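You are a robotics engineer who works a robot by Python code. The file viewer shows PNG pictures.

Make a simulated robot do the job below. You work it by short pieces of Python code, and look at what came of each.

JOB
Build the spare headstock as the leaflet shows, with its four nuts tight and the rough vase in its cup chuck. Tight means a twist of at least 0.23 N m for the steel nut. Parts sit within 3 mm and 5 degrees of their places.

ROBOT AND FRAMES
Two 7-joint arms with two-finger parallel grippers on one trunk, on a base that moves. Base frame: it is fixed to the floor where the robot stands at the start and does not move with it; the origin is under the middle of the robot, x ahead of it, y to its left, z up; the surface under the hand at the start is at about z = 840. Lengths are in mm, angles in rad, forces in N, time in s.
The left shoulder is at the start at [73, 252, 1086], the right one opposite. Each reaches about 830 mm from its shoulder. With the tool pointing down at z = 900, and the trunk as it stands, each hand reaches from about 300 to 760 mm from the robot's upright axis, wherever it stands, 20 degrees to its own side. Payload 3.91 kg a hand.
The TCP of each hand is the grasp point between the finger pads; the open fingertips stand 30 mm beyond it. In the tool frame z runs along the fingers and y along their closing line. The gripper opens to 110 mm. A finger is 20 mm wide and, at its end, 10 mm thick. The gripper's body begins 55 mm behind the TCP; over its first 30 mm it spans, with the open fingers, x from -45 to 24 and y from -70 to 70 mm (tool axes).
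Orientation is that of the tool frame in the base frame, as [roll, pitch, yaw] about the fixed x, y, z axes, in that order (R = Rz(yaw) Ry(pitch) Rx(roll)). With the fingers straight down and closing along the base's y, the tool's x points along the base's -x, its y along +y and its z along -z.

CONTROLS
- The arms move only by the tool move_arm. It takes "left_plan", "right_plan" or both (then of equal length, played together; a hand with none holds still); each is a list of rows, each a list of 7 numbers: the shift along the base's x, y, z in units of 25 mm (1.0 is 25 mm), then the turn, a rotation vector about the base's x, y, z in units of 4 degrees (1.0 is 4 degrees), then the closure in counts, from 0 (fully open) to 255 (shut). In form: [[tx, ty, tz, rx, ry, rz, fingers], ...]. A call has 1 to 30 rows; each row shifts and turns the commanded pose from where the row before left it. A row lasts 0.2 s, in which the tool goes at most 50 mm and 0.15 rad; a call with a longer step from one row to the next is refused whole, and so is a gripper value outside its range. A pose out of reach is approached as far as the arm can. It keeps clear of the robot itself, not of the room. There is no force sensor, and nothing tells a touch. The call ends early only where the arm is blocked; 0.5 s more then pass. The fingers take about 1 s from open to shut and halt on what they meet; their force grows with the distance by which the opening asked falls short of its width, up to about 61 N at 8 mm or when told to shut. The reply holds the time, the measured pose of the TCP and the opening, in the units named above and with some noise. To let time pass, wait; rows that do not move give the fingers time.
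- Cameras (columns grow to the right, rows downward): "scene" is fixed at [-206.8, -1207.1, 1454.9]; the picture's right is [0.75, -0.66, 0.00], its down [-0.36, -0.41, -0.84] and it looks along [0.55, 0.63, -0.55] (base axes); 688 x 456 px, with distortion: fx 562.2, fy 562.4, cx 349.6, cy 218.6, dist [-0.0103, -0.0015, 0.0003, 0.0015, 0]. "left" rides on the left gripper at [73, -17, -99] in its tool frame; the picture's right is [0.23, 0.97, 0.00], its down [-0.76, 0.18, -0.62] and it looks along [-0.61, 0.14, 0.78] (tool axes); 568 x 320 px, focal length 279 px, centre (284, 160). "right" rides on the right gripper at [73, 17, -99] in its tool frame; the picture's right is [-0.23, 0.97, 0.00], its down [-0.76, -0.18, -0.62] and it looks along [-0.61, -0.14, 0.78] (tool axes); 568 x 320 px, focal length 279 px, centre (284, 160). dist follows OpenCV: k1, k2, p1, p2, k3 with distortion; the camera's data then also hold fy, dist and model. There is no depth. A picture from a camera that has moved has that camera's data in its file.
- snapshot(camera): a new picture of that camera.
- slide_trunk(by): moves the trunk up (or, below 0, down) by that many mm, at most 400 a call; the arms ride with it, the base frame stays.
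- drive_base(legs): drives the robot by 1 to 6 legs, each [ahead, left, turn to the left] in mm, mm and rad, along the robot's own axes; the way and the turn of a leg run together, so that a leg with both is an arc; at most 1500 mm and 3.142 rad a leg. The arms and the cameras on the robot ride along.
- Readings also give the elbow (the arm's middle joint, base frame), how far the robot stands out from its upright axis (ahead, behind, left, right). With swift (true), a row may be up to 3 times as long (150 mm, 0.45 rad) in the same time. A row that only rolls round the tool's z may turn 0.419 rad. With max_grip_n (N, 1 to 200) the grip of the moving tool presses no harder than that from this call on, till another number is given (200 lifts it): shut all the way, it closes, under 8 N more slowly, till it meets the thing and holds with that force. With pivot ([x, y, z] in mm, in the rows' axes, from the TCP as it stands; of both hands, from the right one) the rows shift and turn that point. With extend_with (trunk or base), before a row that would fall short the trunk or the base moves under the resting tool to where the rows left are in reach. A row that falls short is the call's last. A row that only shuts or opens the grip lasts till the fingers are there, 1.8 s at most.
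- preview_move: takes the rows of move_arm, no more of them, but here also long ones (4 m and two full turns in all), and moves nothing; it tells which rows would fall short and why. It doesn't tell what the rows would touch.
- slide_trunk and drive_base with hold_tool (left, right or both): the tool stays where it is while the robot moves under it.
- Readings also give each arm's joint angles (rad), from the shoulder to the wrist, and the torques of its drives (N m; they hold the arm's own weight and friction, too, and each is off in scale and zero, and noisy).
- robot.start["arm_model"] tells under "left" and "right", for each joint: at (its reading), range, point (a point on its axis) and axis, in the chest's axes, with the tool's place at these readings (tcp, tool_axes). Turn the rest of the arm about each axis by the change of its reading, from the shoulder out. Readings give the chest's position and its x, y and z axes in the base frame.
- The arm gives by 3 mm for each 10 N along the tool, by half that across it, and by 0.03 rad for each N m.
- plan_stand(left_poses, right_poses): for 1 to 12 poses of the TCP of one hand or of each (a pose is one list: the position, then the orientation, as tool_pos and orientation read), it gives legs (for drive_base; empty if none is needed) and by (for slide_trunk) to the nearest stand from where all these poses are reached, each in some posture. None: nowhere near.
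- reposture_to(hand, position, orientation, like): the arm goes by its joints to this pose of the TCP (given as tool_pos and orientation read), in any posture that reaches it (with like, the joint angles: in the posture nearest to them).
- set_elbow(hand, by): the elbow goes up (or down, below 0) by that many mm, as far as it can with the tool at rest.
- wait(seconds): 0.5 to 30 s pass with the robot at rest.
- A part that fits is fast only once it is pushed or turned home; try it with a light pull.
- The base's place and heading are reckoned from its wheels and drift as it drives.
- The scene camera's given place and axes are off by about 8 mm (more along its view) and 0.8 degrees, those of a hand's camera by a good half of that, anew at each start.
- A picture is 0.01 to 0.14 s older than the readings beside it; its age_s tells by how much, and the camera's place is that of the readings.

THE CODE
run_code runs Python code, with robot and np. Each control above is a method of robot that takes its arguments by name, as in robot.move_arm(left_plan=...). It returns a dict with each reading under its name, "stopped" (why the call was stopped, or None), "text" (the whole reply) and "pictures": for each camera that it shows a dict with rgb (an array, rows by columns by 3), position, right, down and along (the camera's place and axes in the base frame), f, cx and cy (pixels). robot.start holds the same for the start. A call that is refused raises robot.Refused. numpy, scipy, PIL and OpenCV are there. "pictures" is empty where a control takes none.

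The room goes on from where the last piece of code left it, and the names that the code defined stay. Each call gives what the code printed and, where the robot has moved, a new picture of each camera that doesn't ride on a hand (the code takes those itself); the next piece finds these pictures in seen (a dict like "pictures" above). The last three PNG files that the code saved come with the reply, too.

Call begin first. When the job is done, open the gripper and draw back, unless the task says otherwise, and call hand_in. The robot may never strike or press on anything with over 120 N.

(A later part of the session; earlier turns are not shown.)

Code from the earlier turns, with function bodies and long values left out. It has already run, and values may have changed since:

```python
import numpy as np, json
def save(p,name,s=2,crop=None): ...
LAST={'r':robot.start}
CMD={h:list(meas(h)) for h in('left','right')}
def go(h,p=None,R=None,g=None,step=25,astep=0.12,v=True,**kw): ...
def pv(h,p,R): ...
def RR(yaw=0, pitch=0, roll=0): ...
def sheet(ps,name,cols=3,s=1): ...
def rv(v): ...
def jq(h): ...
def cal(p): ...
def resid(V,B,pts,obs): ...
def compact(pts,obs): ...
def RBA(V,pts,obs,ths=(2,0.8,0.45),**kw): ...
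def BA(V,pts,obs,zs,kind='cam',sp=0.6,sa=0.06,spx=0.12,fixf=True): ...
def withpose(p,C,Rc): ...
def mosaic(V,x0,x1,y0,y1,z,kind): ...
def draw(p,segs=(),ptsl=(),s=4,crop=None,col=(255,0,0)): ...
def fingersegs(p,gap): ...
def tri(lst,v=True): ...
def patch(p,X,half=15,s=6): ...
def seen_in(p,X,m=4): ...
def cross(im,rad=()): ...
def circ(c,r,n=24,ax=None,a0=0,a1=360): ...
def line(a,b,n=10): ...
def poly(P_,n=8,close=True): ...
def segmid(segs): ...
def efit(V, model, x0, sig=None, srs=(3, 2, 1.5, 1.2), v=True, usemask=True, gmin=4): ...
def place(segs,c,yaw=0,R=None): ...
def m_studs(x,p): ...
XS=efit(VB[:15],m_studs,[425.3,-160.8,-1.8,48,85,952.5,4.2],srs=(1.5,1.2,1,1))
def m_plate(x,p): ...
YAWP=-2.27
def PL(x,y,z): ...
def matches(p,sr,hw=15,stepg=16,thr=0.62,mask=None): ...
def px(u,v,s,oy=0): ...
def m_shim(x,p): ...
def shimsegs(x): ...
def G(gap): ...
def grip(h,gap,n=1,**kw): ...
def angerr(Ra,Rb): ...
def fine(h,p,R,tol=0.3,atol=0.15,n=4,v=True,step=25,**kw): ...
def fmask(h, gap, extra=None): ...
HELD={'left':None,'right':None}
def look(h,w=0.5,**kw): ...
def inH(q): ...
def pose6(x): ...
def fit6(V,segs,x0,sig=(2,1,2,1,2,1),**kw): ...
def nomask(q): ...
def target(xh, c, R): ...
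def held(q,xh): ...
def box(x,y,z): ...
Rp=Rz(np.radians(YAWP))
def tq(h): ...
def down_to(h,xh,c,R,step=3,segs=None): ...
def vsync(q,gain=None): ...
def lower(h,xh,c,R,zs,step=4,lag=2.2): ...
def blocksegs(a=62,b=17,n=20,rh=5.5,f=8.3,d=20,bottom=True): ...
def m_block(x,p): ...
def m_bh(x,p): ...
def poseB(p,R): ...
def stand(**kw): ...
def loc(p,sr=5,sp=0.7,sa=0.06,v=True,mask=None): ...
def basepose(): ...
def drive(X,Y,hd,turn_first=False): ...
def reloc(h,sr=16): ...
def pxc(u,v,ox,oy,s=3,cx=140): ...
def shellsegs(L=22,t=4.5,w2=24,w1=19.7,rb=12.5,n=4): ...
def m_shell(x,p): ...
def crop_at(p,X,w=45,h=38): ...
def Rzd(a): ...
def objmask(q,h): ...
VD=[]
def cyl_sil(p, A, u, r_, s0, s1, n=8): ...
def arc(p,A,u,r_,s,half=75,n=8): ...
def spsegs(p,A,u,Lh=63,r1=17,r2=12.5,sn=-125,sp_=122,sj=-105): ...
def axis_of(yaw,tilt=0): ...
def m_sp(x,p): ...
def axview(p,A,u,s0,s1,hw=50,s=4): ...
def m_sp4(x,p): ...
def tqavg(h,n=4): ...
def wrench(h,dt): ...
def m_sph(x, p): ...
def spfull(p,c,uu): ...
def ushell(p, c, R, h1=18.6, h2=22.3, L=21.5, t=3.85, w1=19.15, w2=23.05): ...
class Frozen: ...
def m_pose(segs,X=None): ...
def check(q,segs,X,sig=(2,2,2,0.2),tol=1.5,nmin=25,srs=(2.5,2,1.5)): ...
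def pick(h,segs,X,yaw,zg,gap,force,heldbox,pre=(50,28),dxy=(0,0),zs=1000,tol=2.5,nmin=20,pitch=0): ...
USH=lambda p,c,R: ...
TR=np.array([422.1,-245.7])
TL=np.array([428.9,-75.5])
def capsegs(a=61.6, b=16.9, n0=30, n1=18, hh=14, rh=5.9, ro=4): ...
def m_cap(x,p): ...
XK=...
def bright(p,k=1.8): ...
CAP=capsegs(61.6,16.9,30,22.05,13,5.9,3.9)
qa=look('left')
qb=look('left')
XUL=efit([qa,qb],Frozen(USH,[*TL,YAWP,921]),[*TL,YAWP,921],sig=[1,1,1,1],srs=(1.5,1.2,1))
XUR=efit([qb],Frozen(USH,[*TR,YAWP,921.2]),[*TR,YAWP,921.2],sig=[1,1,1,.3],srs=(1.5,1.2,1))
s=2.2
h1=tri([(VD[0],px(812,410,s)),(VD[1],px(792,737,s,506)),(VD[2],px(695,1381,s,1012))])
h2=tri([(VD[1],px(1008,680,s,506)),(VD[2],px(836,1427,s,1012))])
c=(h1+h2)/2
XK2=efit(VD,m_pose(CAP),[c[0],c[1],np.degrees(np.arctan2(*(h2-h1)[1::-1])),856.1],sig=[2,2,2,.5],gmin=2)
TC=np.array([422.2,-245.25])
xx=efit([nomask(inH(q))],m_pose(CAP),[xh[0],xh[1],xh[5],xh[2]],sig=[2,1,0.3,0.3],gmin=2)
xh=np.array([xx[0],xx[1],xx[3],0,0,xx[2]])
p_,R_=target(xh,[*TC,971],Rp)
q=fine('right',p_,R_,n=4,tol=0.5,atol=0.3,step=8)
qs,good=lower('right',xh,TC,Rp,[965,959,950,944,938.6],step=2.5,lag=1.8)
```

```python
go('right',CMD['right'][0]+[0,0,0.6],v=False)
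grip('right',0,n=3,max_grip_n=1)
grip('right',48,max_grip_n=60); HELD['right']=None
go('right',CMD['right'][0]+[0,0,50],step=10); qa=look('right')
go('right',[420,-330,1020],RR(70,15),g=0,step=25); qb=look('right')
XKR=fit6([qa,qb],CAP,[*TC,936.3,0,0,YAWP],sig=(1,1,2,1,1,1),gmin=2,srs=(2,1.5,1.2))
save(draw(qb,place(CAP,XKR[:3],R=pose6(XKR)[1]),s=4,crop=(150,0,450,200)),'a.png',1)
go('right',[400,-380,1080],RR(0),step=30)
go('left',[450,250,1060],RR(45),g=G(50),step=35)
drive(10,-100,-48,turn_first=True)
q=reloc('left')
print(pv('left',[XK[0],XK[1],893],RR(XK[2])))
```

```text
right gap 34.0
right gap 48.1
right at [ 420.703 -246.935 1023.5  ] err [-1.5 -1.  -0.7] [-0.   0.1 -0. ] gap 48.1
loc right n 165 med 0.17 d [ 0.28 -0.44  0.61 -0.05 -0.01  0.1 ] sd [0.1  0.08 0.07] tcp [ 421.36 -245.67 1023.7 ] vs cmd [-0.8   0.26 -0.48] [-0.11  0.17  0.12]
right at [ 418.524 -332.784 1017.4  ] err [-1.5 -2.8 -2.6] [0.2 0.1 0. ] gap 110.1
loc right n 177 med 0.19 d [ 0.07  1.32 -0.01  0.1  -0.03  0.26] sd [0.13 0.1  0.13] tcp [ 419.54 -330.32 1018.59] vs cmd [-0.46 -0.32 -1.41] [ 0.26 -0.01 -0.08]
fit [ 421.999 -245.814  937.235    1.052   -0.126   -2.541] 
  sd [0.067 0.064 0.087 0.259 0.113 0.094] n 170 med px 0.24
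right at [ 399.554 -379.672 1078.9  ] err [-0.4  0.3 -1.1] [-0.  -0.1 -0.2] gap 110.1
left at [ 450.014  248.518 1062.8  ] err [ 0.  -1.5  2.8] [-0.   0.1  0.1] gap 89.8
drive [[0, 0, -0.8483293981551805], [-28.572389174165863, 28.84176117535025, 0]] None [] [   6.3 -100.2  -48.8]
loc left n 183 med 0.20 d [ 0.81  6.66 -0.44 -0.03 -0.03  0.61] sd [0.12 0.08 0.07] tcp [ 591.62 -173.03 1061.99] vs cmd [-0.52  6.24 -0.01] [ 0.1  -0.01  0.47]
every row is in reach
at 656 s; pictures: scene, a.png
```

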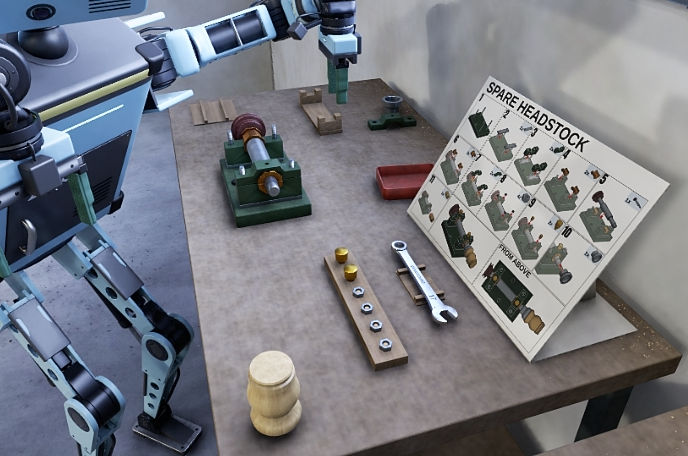

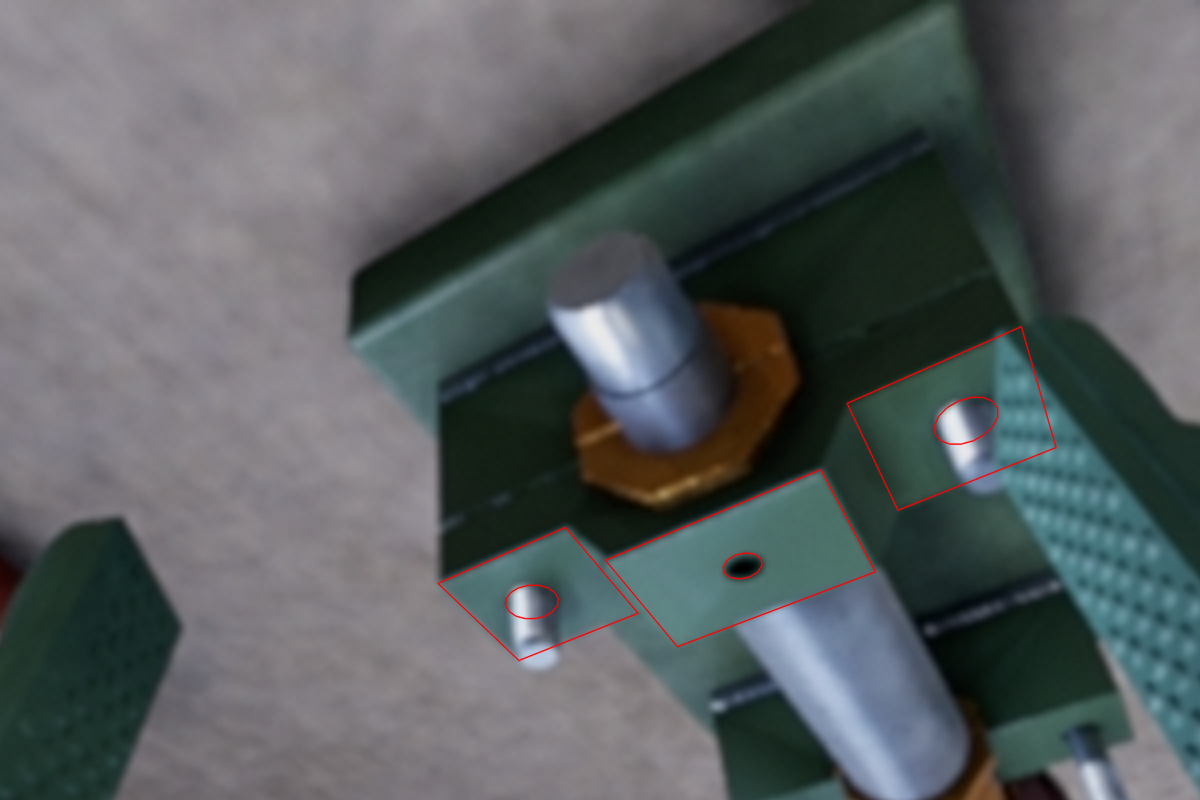

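```python
VCH=[]
for p_,R_ in [([780,110,970],RR(10,0)),([820,70,965],RR(70,0))]:
    o=pv('left',p_,R_); print(o[:140])
    if o.startswith('every'): 
        go('left',[p_[0],p_[1],1010],R_,g=0,step=30,astep=0.14,v=False); go('left',p_,R_,step=20); VCH.append(look('left'))
sheet([bright(p,1.4)['rgb'][:200,140:430] for p in VCH],'b.png',2,3)
go('left',[800,60,1000],RR(XK[2]),g=G(50),step=20,astep=0.14)
XK[3]=856.3
xh=pick('left',CAP,XK,XK[2],893,50,200,box((-63,63),(-18,18),(22,52)),zs=1000,pre=(55,22))
go('left',CMD['left'][0]+[0,0,130],step=15)
```

```text
every row is in reach
left at [778.572 108.837 971.6  ] err [-1.4 -1.2  1.6] [0.1 0.1 0.1] gap 109.8
loc left n 0 med 0.00 d [0. 0. 0. 0. 0. 0.] sd [0.7 0.7 0.7] tcp [778.07 109.62 971.84] vs cmd [-1.93 -0.38  1.84] [0.16 0.2  0.02]
every row is in reach
left at [818.637  69.221 965.2  ] err [-1.4 -0.8  0.2] [ 0.1  0.4 -0.1] gap 109.8
loc left n 63 med 0.13 d [-0.72 -0.07 -0.18 -0.03 -0.01 -0.01] sd [0.14 0.15 0.3 ] tcp [818.63  68.61 966.08] vs cmd [-1.37 -1.39  1.08] [ 0.07  0.41 -0.25]
left at [ 799.49    59.477 1000.1  ] err [-0.5 -0.5  0.1] [-0.  -0.1 -0. ] gap 54.7
loc left n 0 med 0.00 d [0. 0. 0. 0. 0. 0.] sd [0.7 0.7 0.7] tcp [821.29  52.11 948.18] vs cmd [ 0.7  -2.16  0.18] [ 0.04 -0.13 -0.18]
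 check [821.623  54.098  -6.646 856.123] n 96 med 0.19 OK
loc left n 0 med 0.00 d [0. 0. 0. 0. 0. 0.] sd [0.7 0.7 0.7] tcp [821.14  55.16 916.39] vs cmd [-0.49  1.06  1.39] [ 0.11  0.02 -0.19]
 check [820.407  55.381  -6.709 856.332] n 104 med 0.14 OK
left at [819.943  54.442 892.   ] err [-0.5 -0.9 -1. ] [ 0.1 -0.   0.4] gap 49.9
loc left n 0 med 0.00 d [0. 0. 0. 0. 0. 0.] sd [0.7 0.7 0.7] tcp [819.93  54.2  892.52] vs cmd [-0.47 -1.18 -0.48] [0.21 0.01 0.21]
left gap 33.9
loc left n 0 med 0.00 d [0. 0. 0. 0. 0. 0.] sd [0.7 0.7 0.7] tcp [819.95  54.02 892.65] vs cmd [-0.46 -1.36 -0.35] [ 0.24 -0.01  0.2 ]
loc left n 0 med 0.00 d [0. 0. 0. 0. 0. 0.] sd [0.7 0.7 0.7] tcp [820.88  55.08 916.46] vs cmd [ 0.47 -0.3  -1.54] [ 0.08 -0.03  0.28]
fit [  0.374   0.293  -0.268 -36.147] 
  sd [0.063 0.037 0.052 0.124] n 209 med px 0.18
left at [ 819.961   54.665 1045.7  ] err [-0.4 -0.7 -2.3] [ 0.1 -0.   0.3] gap 33.9
at 677 s; pictures: scene, b.png, pick.png
```

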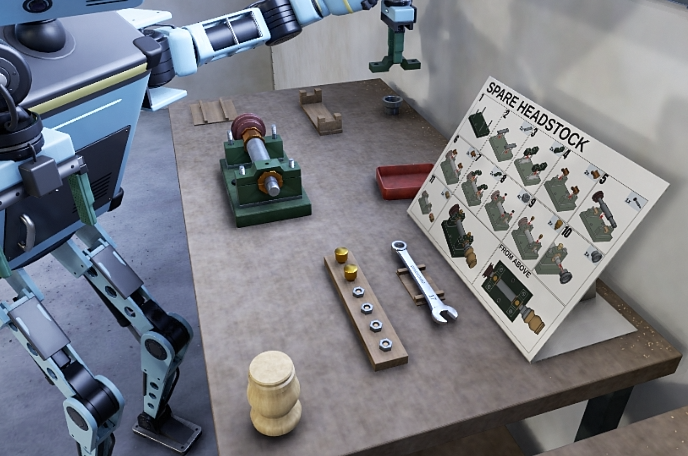

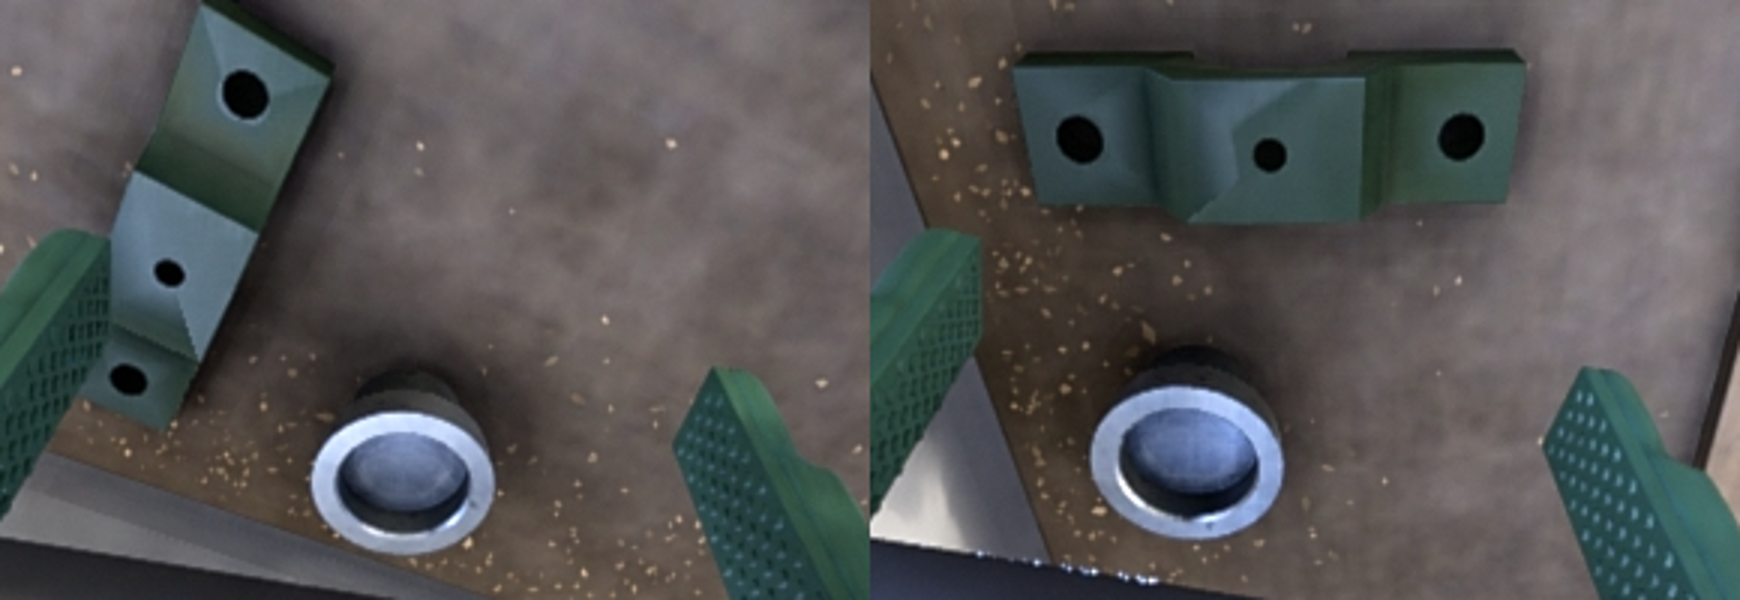

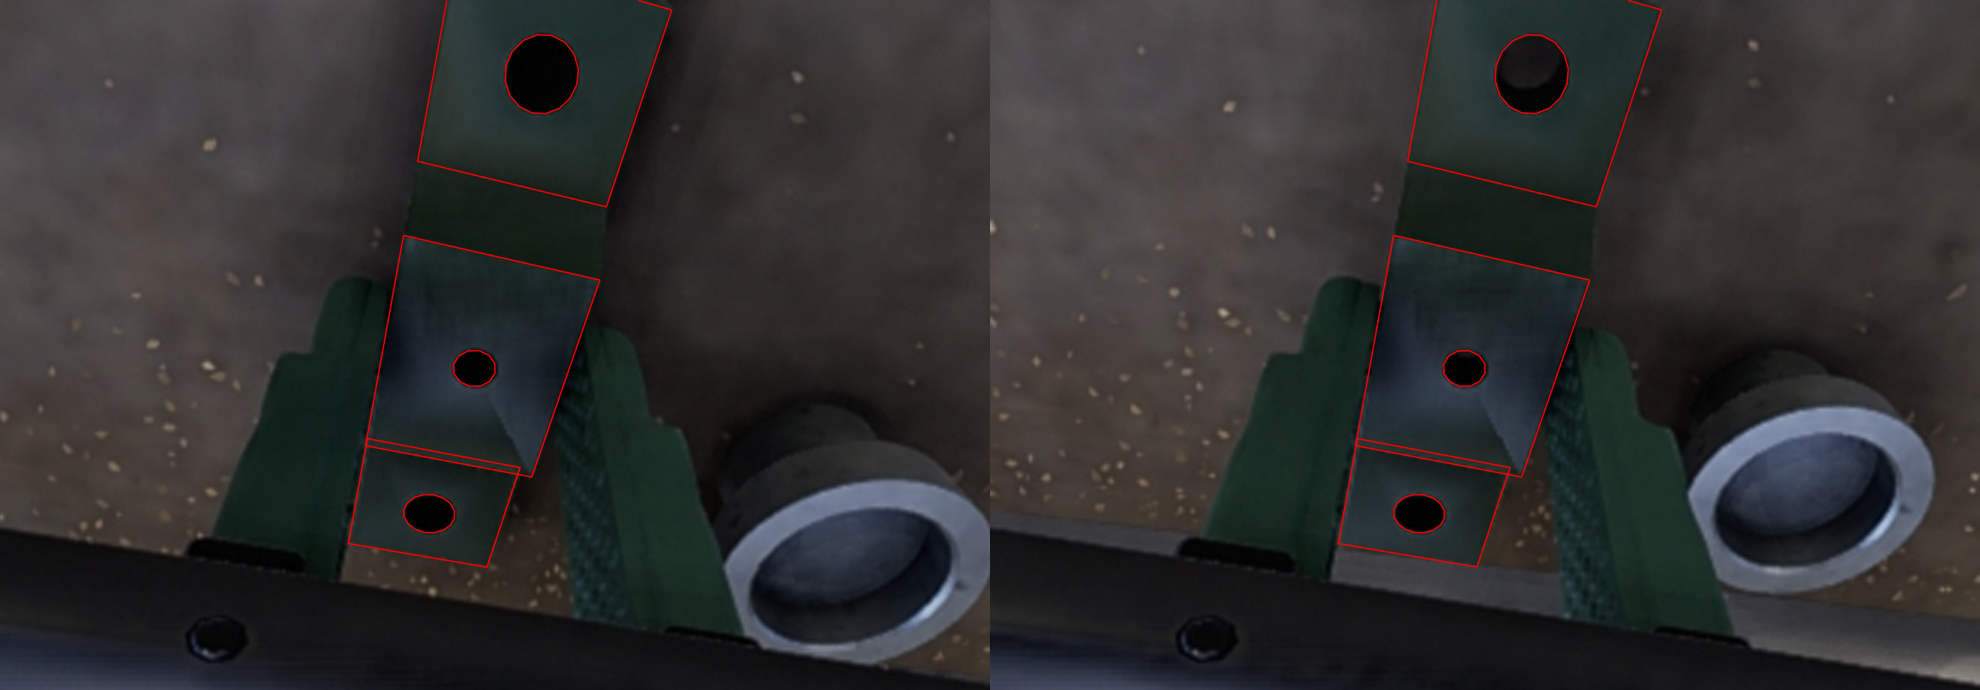

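```python
go('left',[600,-180,1060],RR(-25),step=30)
drive(5,-134,0)
go('left',[450,-20,1050],RR(YAWP),step=25)
q=reloc('left')
xx=efit([nomask(inH(q))],m_pose(CAP),[xh[0],xh[1],xh[5],xh[2]],sig=[2,1,0.3,0.2],gmin=2); xh=np.array([xx[0],xx[1],xx[3],0,0,xx[2]])
TC2=np.array([428.6,-75.45])
p_,R_=target(xh,[*TC2,995],Rp); q=fine('left',p_,R_,n=1,step=20)
p_,R_=target(xh,[*TC2,971.5],Rp); q=fine('left',p_,R_,n=4,tol=0.5,atol=0.3,step=8)
qs,good=lower('left',xh,TC2,Rp,[965,959,950,944,938],step=2.5,lag=1.8)
sheet([draw(q,m_studs(XS,0),s=2,crop=(120,0,450,230)) for q in qs[-4:]],'a.png',2)
```

```text
left at [ 599.637 -180.145 1057.8  ] err [-0.4 -0.1 -2.2] [-0.1 -0.   0.3] gap 33.9
drive [[24.84974246861284, -23.928460208194704, 0], [0, 0, 0.8408191763166248]] None [] [   7.  -132.     0.4]
left at [ 449.419  -19.584 1051.1  ] err [-0.6  0.4  1.1] [-0.3  0.1  0.1] gap 33.9
loc left n 199 med 0.11 d [ 0.06 -2.68 -0.27 -0.09  0.04 -0.33] sd [0.14 0.09 0.13] tcp [ 449.63  -22.83 1050.8 ] vs cmd [-0.37 -2.83  0.8 ] [-0.06  0.14 -0.28]
fit [  0.44    0.321  -0.313 -36.138] 
  sd [0.063 0.043 0.057 0.119] n 104 med px 0.17
 fine left n 190 sd [0.14 0.1  0.2 ] err [ 0.02 -0.92  1.55] [ 0.02  0.19 -0.11] read [ 0.4 -0.3  1.6]
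 fine left n 161 sd [0.13 0.11 0.2 ] err [-0.1  -0.64 -0.28] [ 0.02  0.17 -0.13] read [-0.4 -1.4 -1.2]
 fine left n 168 sd [0.13 0.11 0.2 ] err [ 0.37  0.36 -0.68] [ 0.    0.16 -0.14] read [-1.2  0.7 -1.5]
 fine left n 161 sd [0.14 0.11 0.2 ] err [-1.35  0.09 -0.14] [ 0.    0.15 -0.13] read [-1.4  0.2 -1. ]
 fine left n 161 sd [0.14 0.11 0.2 ] err [-0.04 -0.07 -0.35] [-0.12 -0.1   0.24] read [ 0.8  0.4 -1.1]
n 166 err [-0.11  0.85  0.17] [-0.15 -0.08  0.21] read [-0.9  1.6  0.3] tq [17.91  1.65 10.32 -2.2   0.18 -0.21 -0.04] gap 33.9
n 155 err [-0.25  0.26  0.29] [-0.1  -0.05  0.24] read [ 0.3  1.4 -0.6] tq [17.76  0.74  9.77 -1.97  0.18 -0.24  0.03] gap 33.9
n 144 err [-0.43  0.48  0.26] [-0.1  -0.08  0.23] read [ 0.3  1.1 -1.2] tq [17.82  1.56  9.78 -1.77  0.17 -0.27 -0.03] gap 33.9
n 134 err [-0.    0.39  0.59] [-0.08 -0.04  0.23] read [ 0.1 -1.1  0.2] tq [17.83  1.48  9.93 -1.85  0.18 -0.22  0.  ] gap 33.9
n 130 err [-0.4   0.8  -0.11] [-0.16 -0.19  0.19] read [-0.9  0.3 -0.6] tq [17.69  1.63  9.83 -1.54  0.35 -0.09 -0.01] gap 33.9
at 701 s; pictures: scene, a.png
```

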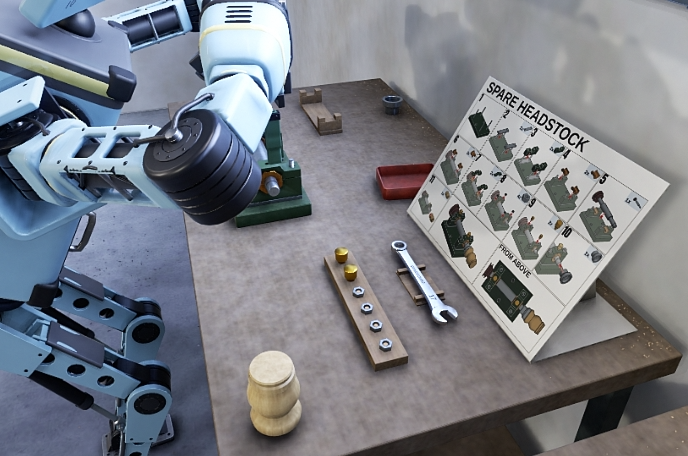

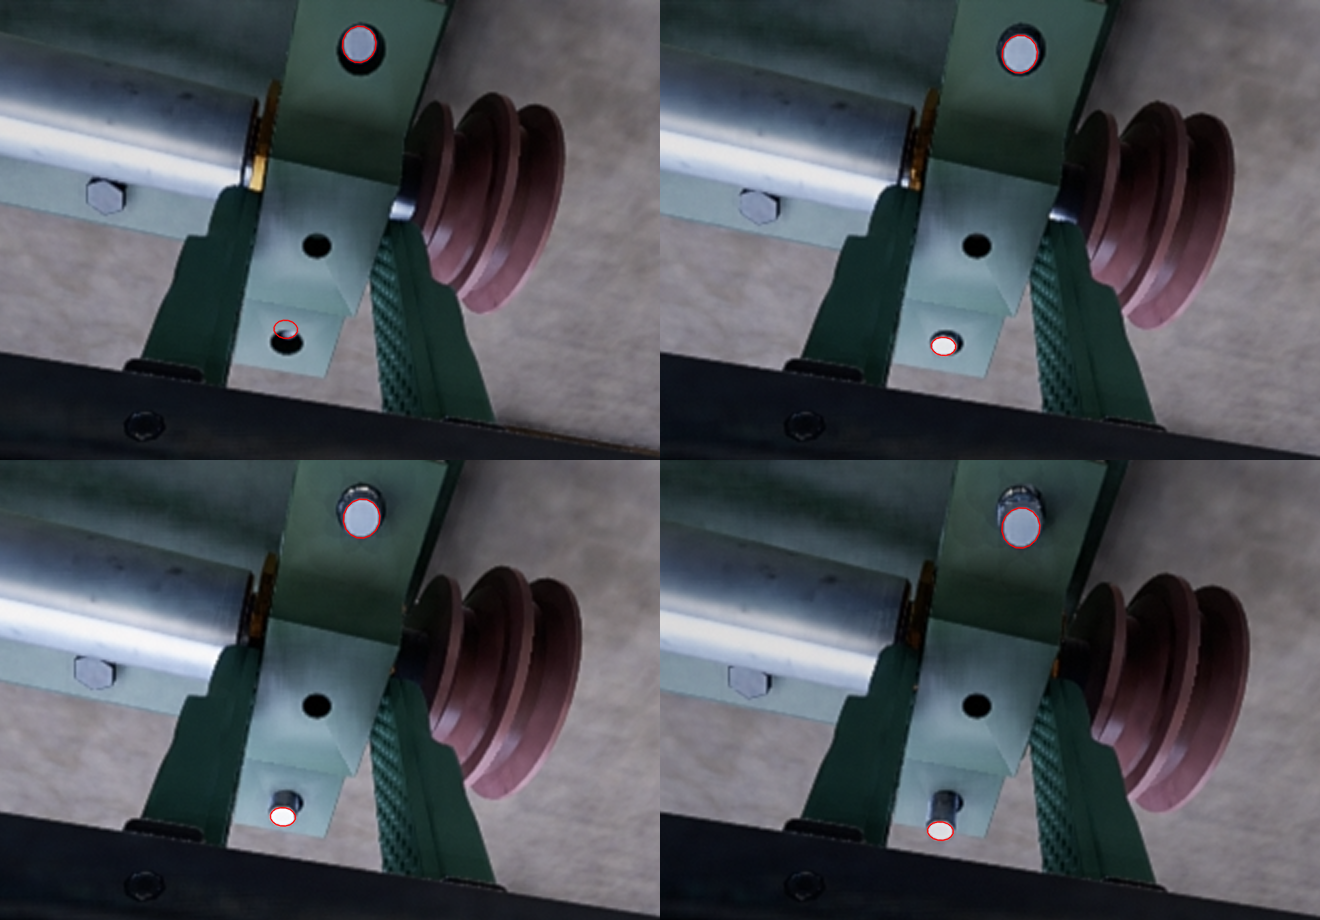

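```python
go('left',CMD['left'][0]+[0.2,-0.6,-0.2],v=False)
grip('left',41,max_grip_n=60); HELD['left']=None
go('left',CMD['left'][0]+[0,0,55],step=10); qa=look('left')
go('left',[425,-170,1030],RR(80,10),g=0,step=25,astep=0.14); qb=look('left')
go('left',[370,-150,1050],RR(0),g=0,step=25,astep=0.14); qc=look('left'); vsync(qc)
XKL=fit6([qa,qb,qc],CAP,[*TC2,936.8,0,0,YAWP],sig=(1,1,2,1,1,1),gmin=2,srs=(2,1.5,1.2))
sheet([draw(bright(p,1.3),place(CAP,XKL[:3],R=pose6(XKL)[1]),s=3,crop=(80,0,480,200)) for p in(qb,qc)],'a.png',1)
go('left',[450,200,1060],RR(0),step=35)
VN=[]
for p_,R_ in [([450,-600,950],RR(0,0)),([480,-580,945],RR(-90,0)),([480,-470,960],RR(-90,5)),([440,-490,950],RR(0,5))]:
    o=pv('right',p_,R_); print(o[:140])
    if o.startswith('every'): 
        go('right',[p_[0],p_[1],1000],R_,step=30,astep=0.14,v=False); go('right',p_,R_,step=20); VN.append(look('right'))
sheet([p['rgb'][:200,120:450] for p in VN],'b.png',2,2.6)
```

```text
left gap 40.9
left at [ 427.241  -74.281 1028.2  ] err [-1.1  2.1 -0.7] [-0.2 -0.1  0.2] gap 40.9
loc left n 187 med 0.10 d [ 0.3   1.28 -0.15 -0.02  0.04  0.01] sd [0.13 0.1  0.14] tcp [ 427.5   -75.05 1028.92] vs cmd [-0.85  1.31 -0.02] [-0.12 -0.03  0.19]
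left at [ 425.902 -170.188 1030.3  ] err [ 0.9 -0.2  0.3] [ 0.3 -0.1  0.2] gap 110.1
loc left n 129 med 0.14 d [ 0.77  0.69 -0.5   0.07 -0.02  0.04] sd [0.13 0.09 0.1 ] tcp [ 425.74 -169.12 1030.  ] vs cmd [ 0.74  0.88 -0.  ] [ 0.3  -0.1   0.03]
left at [ 368.534 -149.1   1048.9  ] err [-1.5  0.9 -1.1] [-0.1 -0.1  0. ] gap 110.1
loc left n 200 med 0.11 d [-0.4   1.23 -0.41  0.03 -0.07  0.13] sd [0.12 0.11 0.06] tcp [ 369.88 -148.59 1050.25] vs cmd [-0.12  1.41  0.25] [-0.1  -0.    0.23]
fit [428.475 -74.626 937.56    0.604  -0.005  -1.785] 
  sd [0.055 0.057 0.098 0.214 0.104 0.074] n 297 med px 0.19
left at [ 447.877  199.147 1060.8  ] err [-2.1 -0.9  0.8] [-0.2 -0.1  0.2] gap 110.1
every row is in reach
right at [ 446.298 -599.659  948.7  ] err [-3.7  0.3 -1.3] [ 0.2  0.1 -0. ] gap 110.1
loc right n 42 med 0.46 d [ 0.74  0.06  0.4  -0.01 -0.04  0.02] sd [0.09 0.1  0.1 ] tcp [ 447.29 -598.82  949.97] vs cmd [-2.71  1.18 -0.03] [ 0.12  0.03 -0.01]
every row is in reach
right at [ 476.582 -577.796  946.7  ] err [-3.4  2.2  1.7] [ 0.1 -0.   0.2] gap 110.1
loc right n 85 med 0.28 d [0.24 0.29 0.   0.04 0.01 0.08] sd [0.09 0.09 0.1 ] tcp [ 478.08 -577.69  947.07] vs cmd [-1.92  2.31  2.07] [0.15 0.07 0.19]
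every row is in reach
right at [ 478.757 -468.225  960.6  ] err [-1.2  1.8  0.6] [0.  0.1 0. ] gap 110.1
loc right n 105 med 0.23 d [ 0.71  0.24  0.3   0.04 -0.1   0.13] sd [0.09 0.09 0.1 ] tcp [ 479.48 -467.84  961.6 ] vs cmd [-0.52  2.16  1.6 ] [0.08 0.17 0.1 ]
every row is in reach
right at [ 439.553 -487.377  949.9  ] err [-0.4  2.6 -0.1] [-0.3 -0.1  0. ] gap 110.1
loc right n 60 med 0.35 d [ 0.66  0.71  0.61 -0.02 -0.09  0.07] sd [0.08 0.09 0.06] tcp [ 439.35 -486.63  950.6 ] vs cmd [-0.65  3.37  0.6 ] [-0.43 -0.15  0.02]
at 728 s; pictures: scene, a.png, b.png
```

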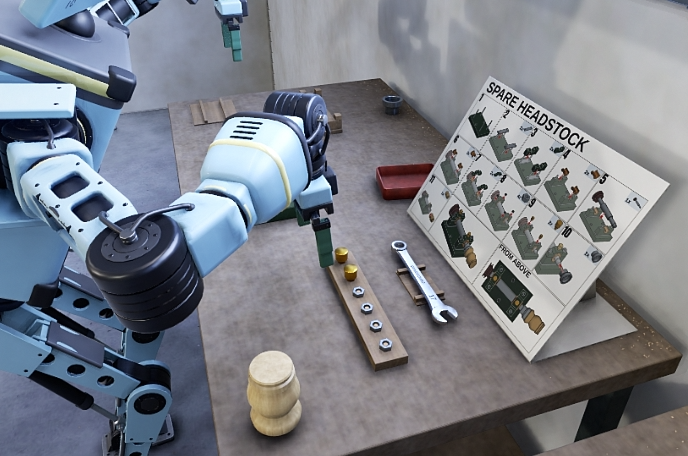

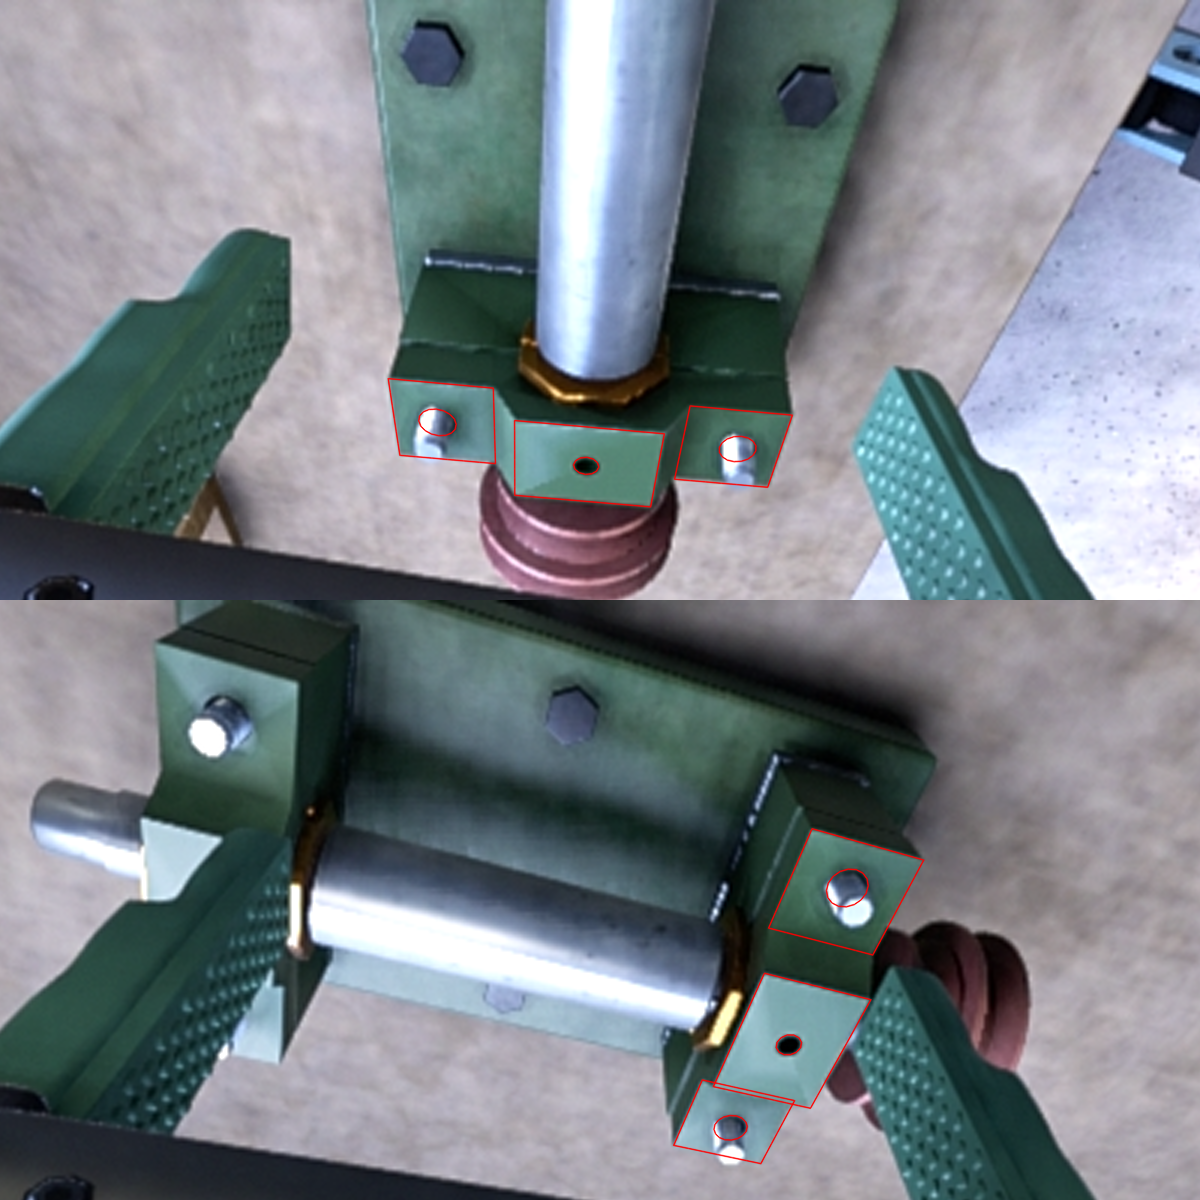

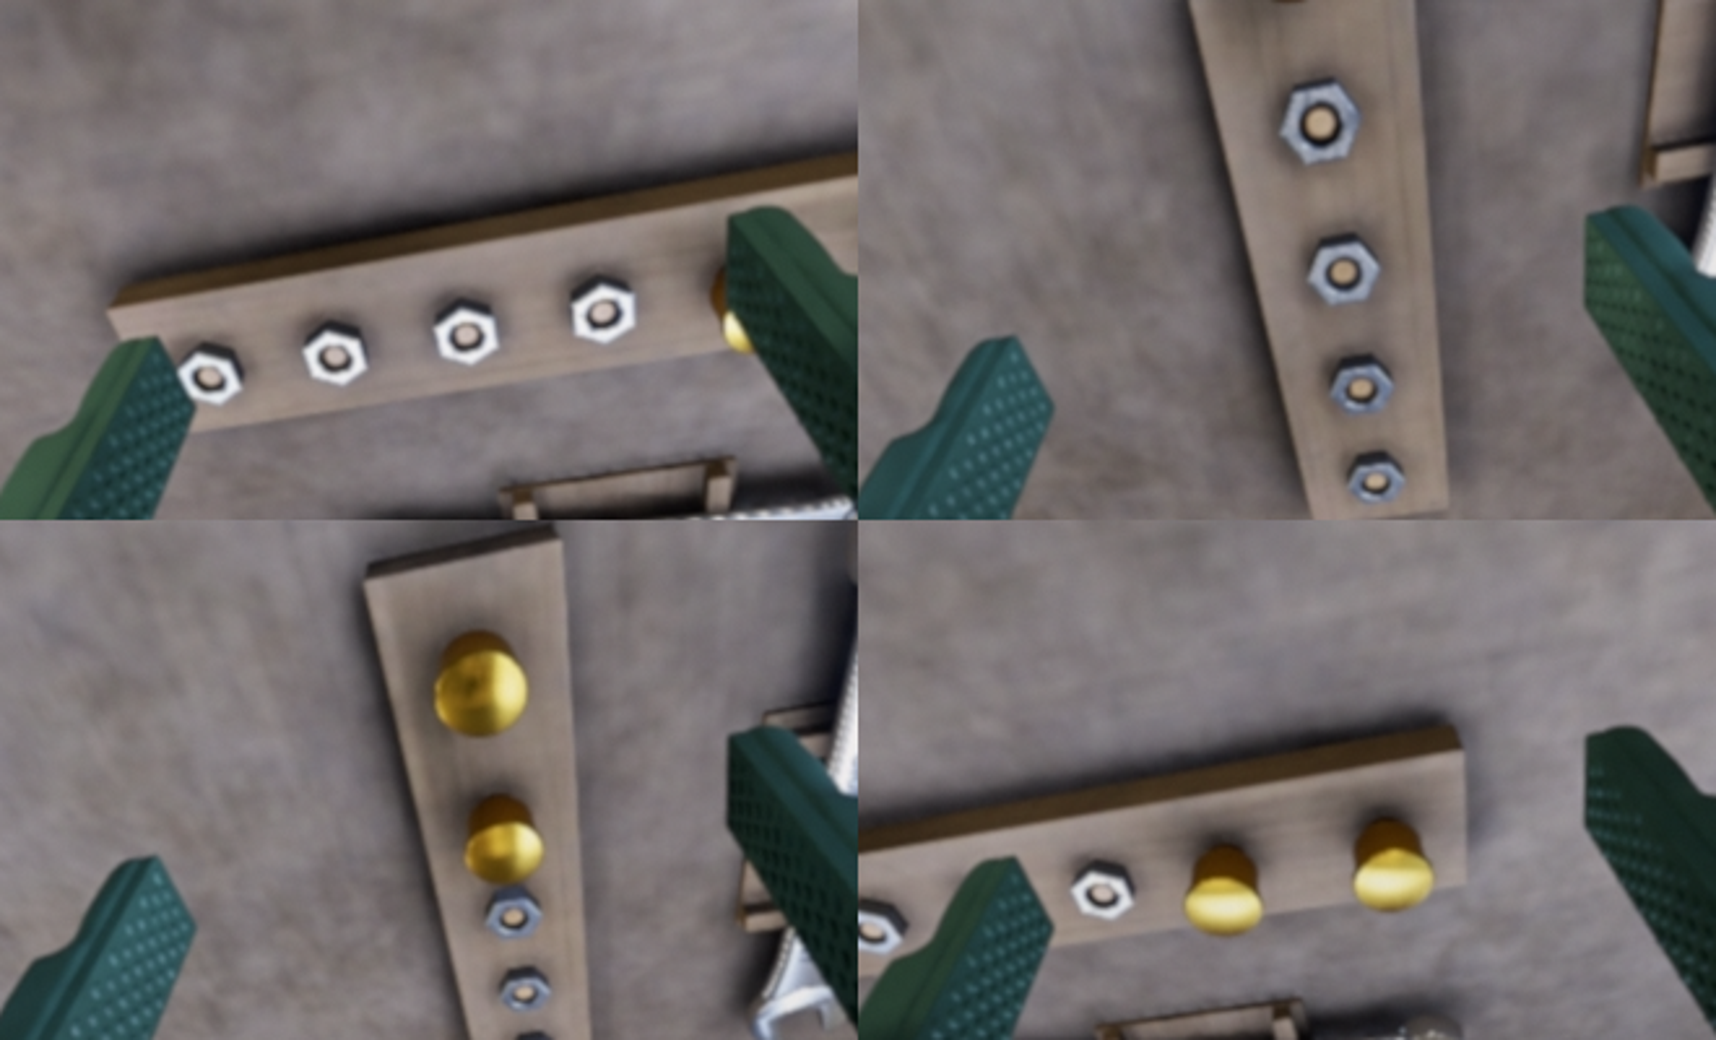

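```python
def hexsegs(af=17,z=0,n=5):
    r_=af/np.sqrt(3); P_=[np.array([r_*np.cos(a),r_*np.sin(a),z]) for a in np.radians(np.arange(0,360,60))]  # flats face +-y
    return [line(a+(b-a)*.08,a+(b-a)*.92,n) for a,b in zip(P_,P_[1:]+P_[:1])]
def pn(u,v,i): return pxc(u,v,858*(i%2),520*(i//2),2.6,120)
NP=[tri([(VN[0],pn(604,313,0)),(VN[1],pn(1320,123,1)),(VN[2],pn(513,916,2)),(VN[3],pn(1103,893,3))]),
    tri([(VN[0],pn(467,336,0)),(VN[1],pn(1343,272,1)),(VN[2],pn(525,992,2))]),
    tri([(VN[0],pn(335,357,0)),(VN[1],pn(1361,388,1))]),
    tri([(VN[0],pn(210,377,0)),(VN[1],pn(1376,483,1))])]
def m_nut(x,p): return place(hexsegs(x[4]),[x[0],x[1],x[3]],x[2])
XN=[efit(VN,m_nut,[c[0],c[1],-2,c[2],17],sig=[1,1,8,1,1],srs=(1.5,1.2,1)) for c in NP]
print('rack',tri([(VN[2],pn(366,579,2)),(VN[3],pn(1463,750,3))]),tri([(VN[2],pn(559,541,2)),(VN[3],pn(1466,882,3))]))
sheet([draw(p,sum([m_nut(x,0) for x in XN],[]),s=8,crop=crop_at(p,NP[1],90,60)) for p in VN[:2]],'a.png',1)
```

```text
tri [ 489.694 -557.646  863.33 ] [[-0.2, -0.3], [-0.1, -0.2], [0.1, 0.1], [0.1, 0.2]]
tri [ 488.285 -597.604  863.467] [[-0.0, -0.2], [0.2, -0.2], [-0.0, 0.2]]
tri [ 486.566 -637.804  863.326] [[0.1, -0.1], [0.1, 0.1]]
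tri [ 484.87  -677.741  863.708] [[-0.3, 0.4], [-0.2, -0.3]]
fit [ 489.846 -557.863   -2.269  864.018   16.985] 
  sd [0.054 0.054 0.892 0.103 0.073] n 117 med px 0.16
fit [ 488.213 -597.817   -2.189  864.028   17.128] 
  sd [0.059 0.066 0.894 0.116 0.077] n 88 med px 0.13
fit [ 486.66  -637.849   -2.522  863.94    17.242] 
  sd [0.079 0.092 1.006 0.137 0.085] n 95 med px 0.12
fit [ 484.871 -677.89    -3.472  864.035   17.356] 
  sd [0.138 0.201 1.423 0.212 0.204] n 73 med px 0.24
tri [ 470.092 -442.299  855.707] [[0.1, 0.1], [0.1, -0.1]]
tri [ 518.377 -444.515  856.559] [[0.0, 0.0], [0.0, -0.0]]
rack [ 470.092 -442.299  855.707] [ 518.377 -444.515  856.559]
at 728 s; pictures: a.png
```

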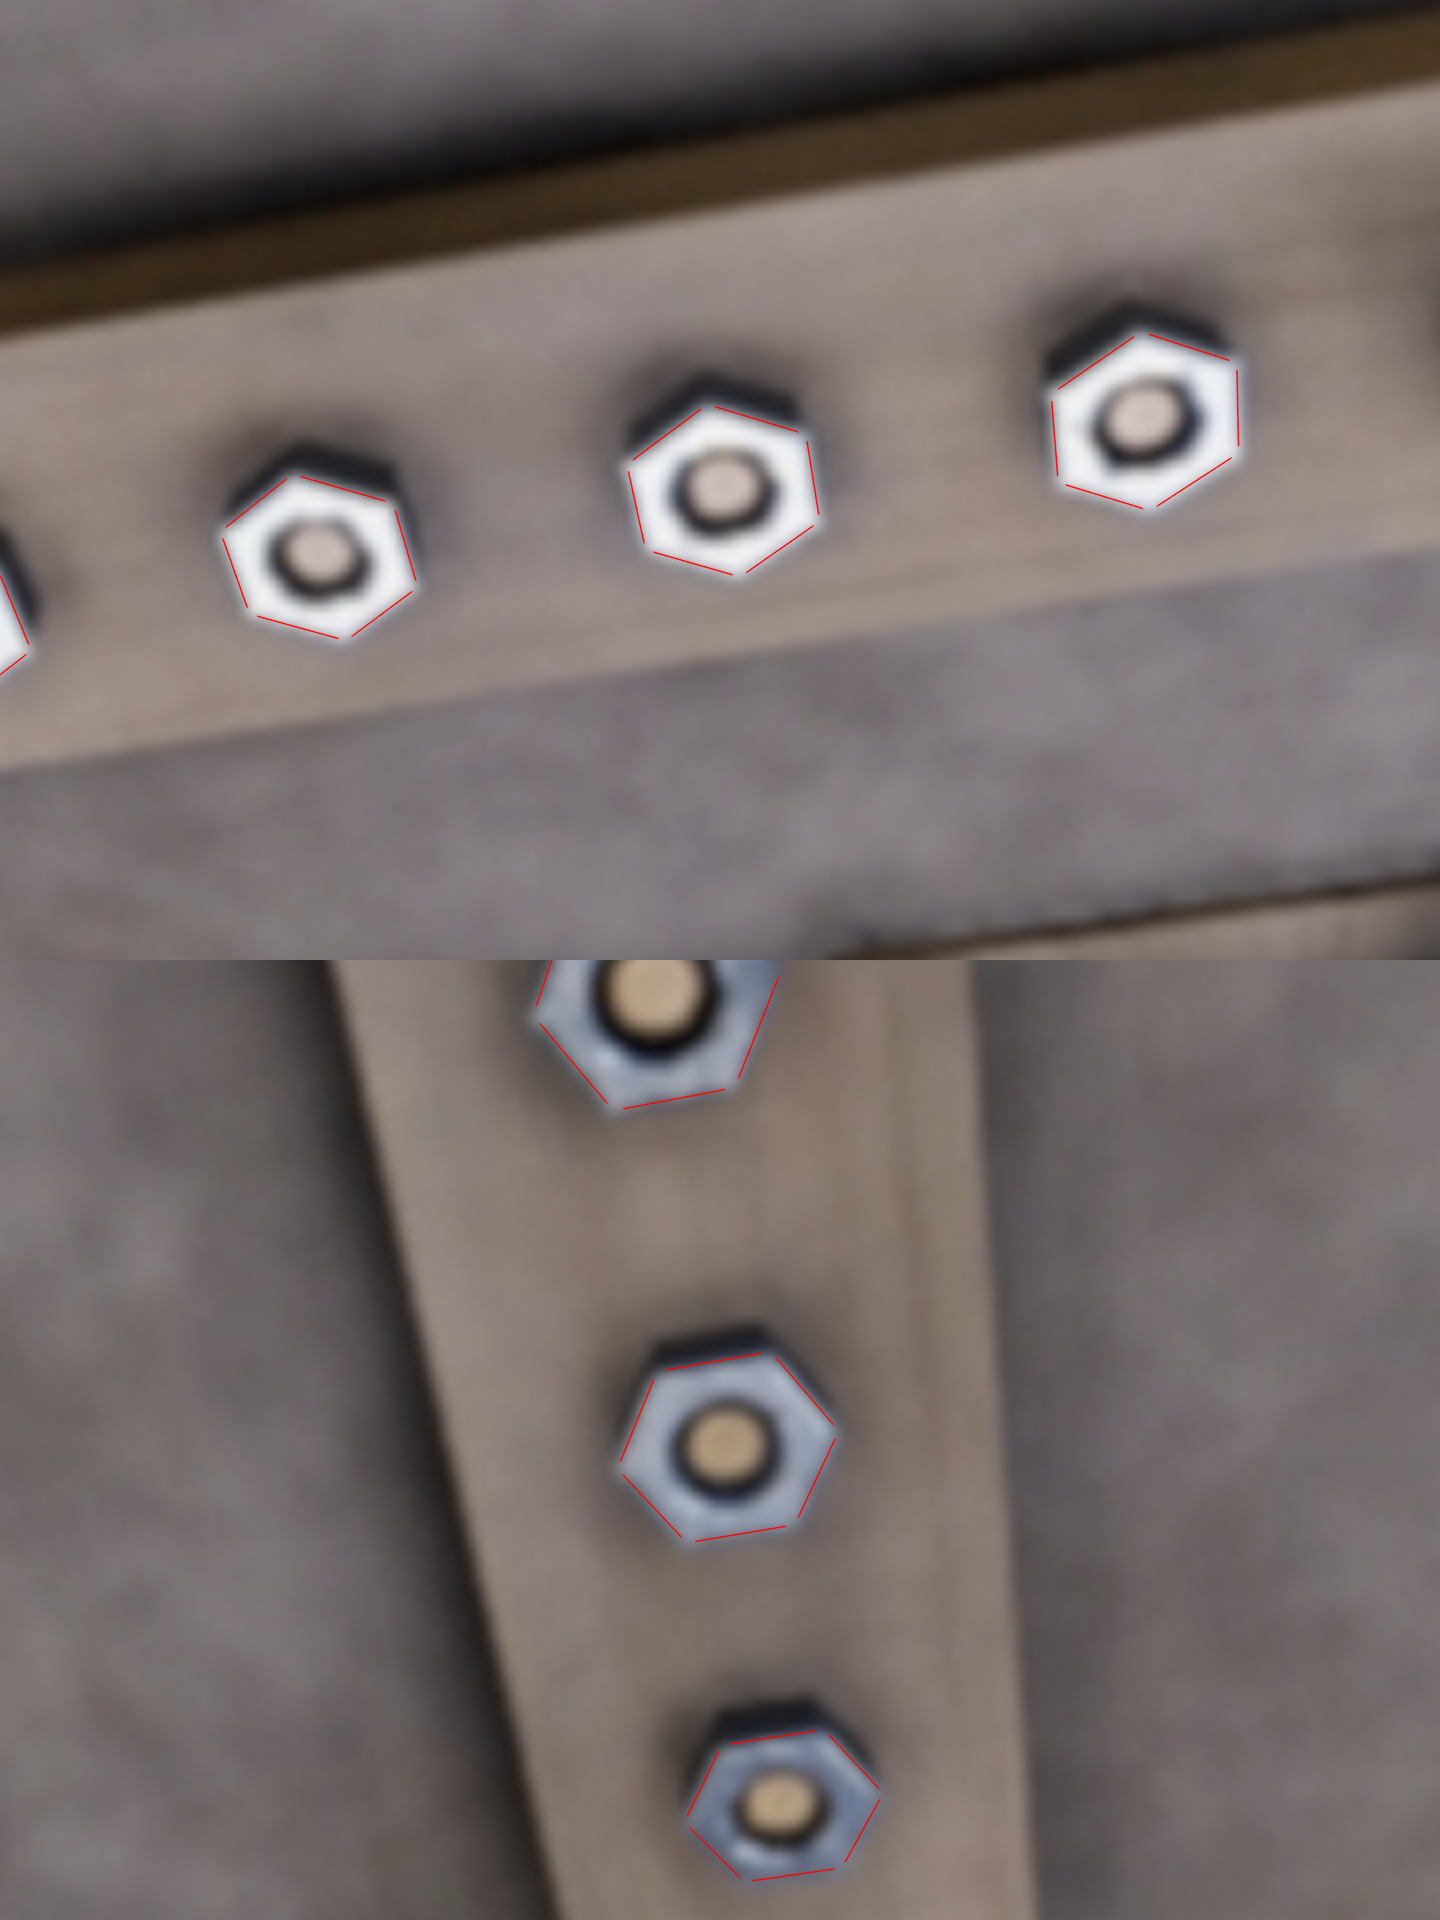

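```python
NUT=hexsegs(17.05)
STUD={k:PL(sx*47.92,sy*84.89,952.0) for k,(sx,sy) in {'NR':(-1,-1),'FR':(1,-1),'NL':(-1,1),'FL':(1,1)}.items()}
def picknut(i,yaw=-2.3):
    X=np.array([XN[i][0],XN[i][1],yaw,864.0])
    return pick('right',NUT,X,yaw,887.4,25,40,box((-11,11),(-9,9),(22,33)),zs=960,pre=(40,14),tol=3,nmin=15)
xh=picknut(3)
go('right',CMD['right'][0]+[0,0,110],step=20)
go('right',STUD['FR']+[0,0,60],RR(0),step=30)
print(jq('right'),LAST['r']["right joints allow a turn about the tool's z of"])
```

```text
loc right n 13 med 0.43 d [ 0.35  0.28  0.05 -0.04 -0.01  0.04] sd [0.12 0.15 0.1 ] tcp [ 482.49 -674.3   926.39] vs cmd [-2.38  3.59 -1.01] [-0.13 -0.1  -0.08]
 check [ 485.076 -677.477   -2.491  863.92 ] n 30 med 0.09 OK
loc right n 11 med 0.29 d [ 0.73  0.46  0.65  0.   -0.02 -0.02] sd [0.09 0.14 0.09] tcp [ 484.65 -678.11  902.19] vs cmd [-0.42 -0.63  0.79] [-0.15 -0.16  0.04]
 check [ 486.022 -677.742   -2.204  862.18 ] n 30 med 0.1 OK
right at [ 486.142 -678.427  887.4  ] err [ 0.1 -0.7  0. ] [-0.  -0.1 -0. ] gap 25.0
loc right n 6 med 0.37 d [-0.22 -0.24  1.16  0.   -0.    0.03] sd [0.1  0.13 0.1 ] tcp [ 487.06 -677.5   888.14] vs cmd [1.04 0.24 0.74] [-0.22 -0.16 -0.  ]
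right gap 15.9
loc right n 5 med 0.35 d [ 0.09  0.57 -0.11  0.03 -0.01  0.  ] sd [0.1  0.14 0.09] tcp [ 487.12 -678.01  888.4 ] vs cmd [ 1.1  -0.27  1.  ] [ 0.08  0.2  -0.03]
loc right n 6 med 0.56 d [-0.46 -0.13  0.98 -0.    0.    0.05] sd [0.11 0.14 0.1 ] tcp [ 487.15 -677.25  912.62] vs cmd [1.13 0.49 0.22] [-0.03  0.14  0.02]
fit [  0.52   -0.108  -0.004 -27.915] 
  sd [0.275 0.083 0.279 0.462] n 58 med px 0.17
right at [ 486.891 -677.056 1023.3  ] err [0.9 0.7 0.9] [ 0.1  0.1 -0. ] gap 15.9
right at [ 467.697 -248.723 1011.2  ] err [-2.1 -1.7 -0.8] [ 0.1  0.1 -0.1] gap 15.9
[ 2.206  0.555 -1.372  1.88   1.74  -1.78   1.349] [1.745, -4.363]
at 743 s; pictures: scene, pick.png
```

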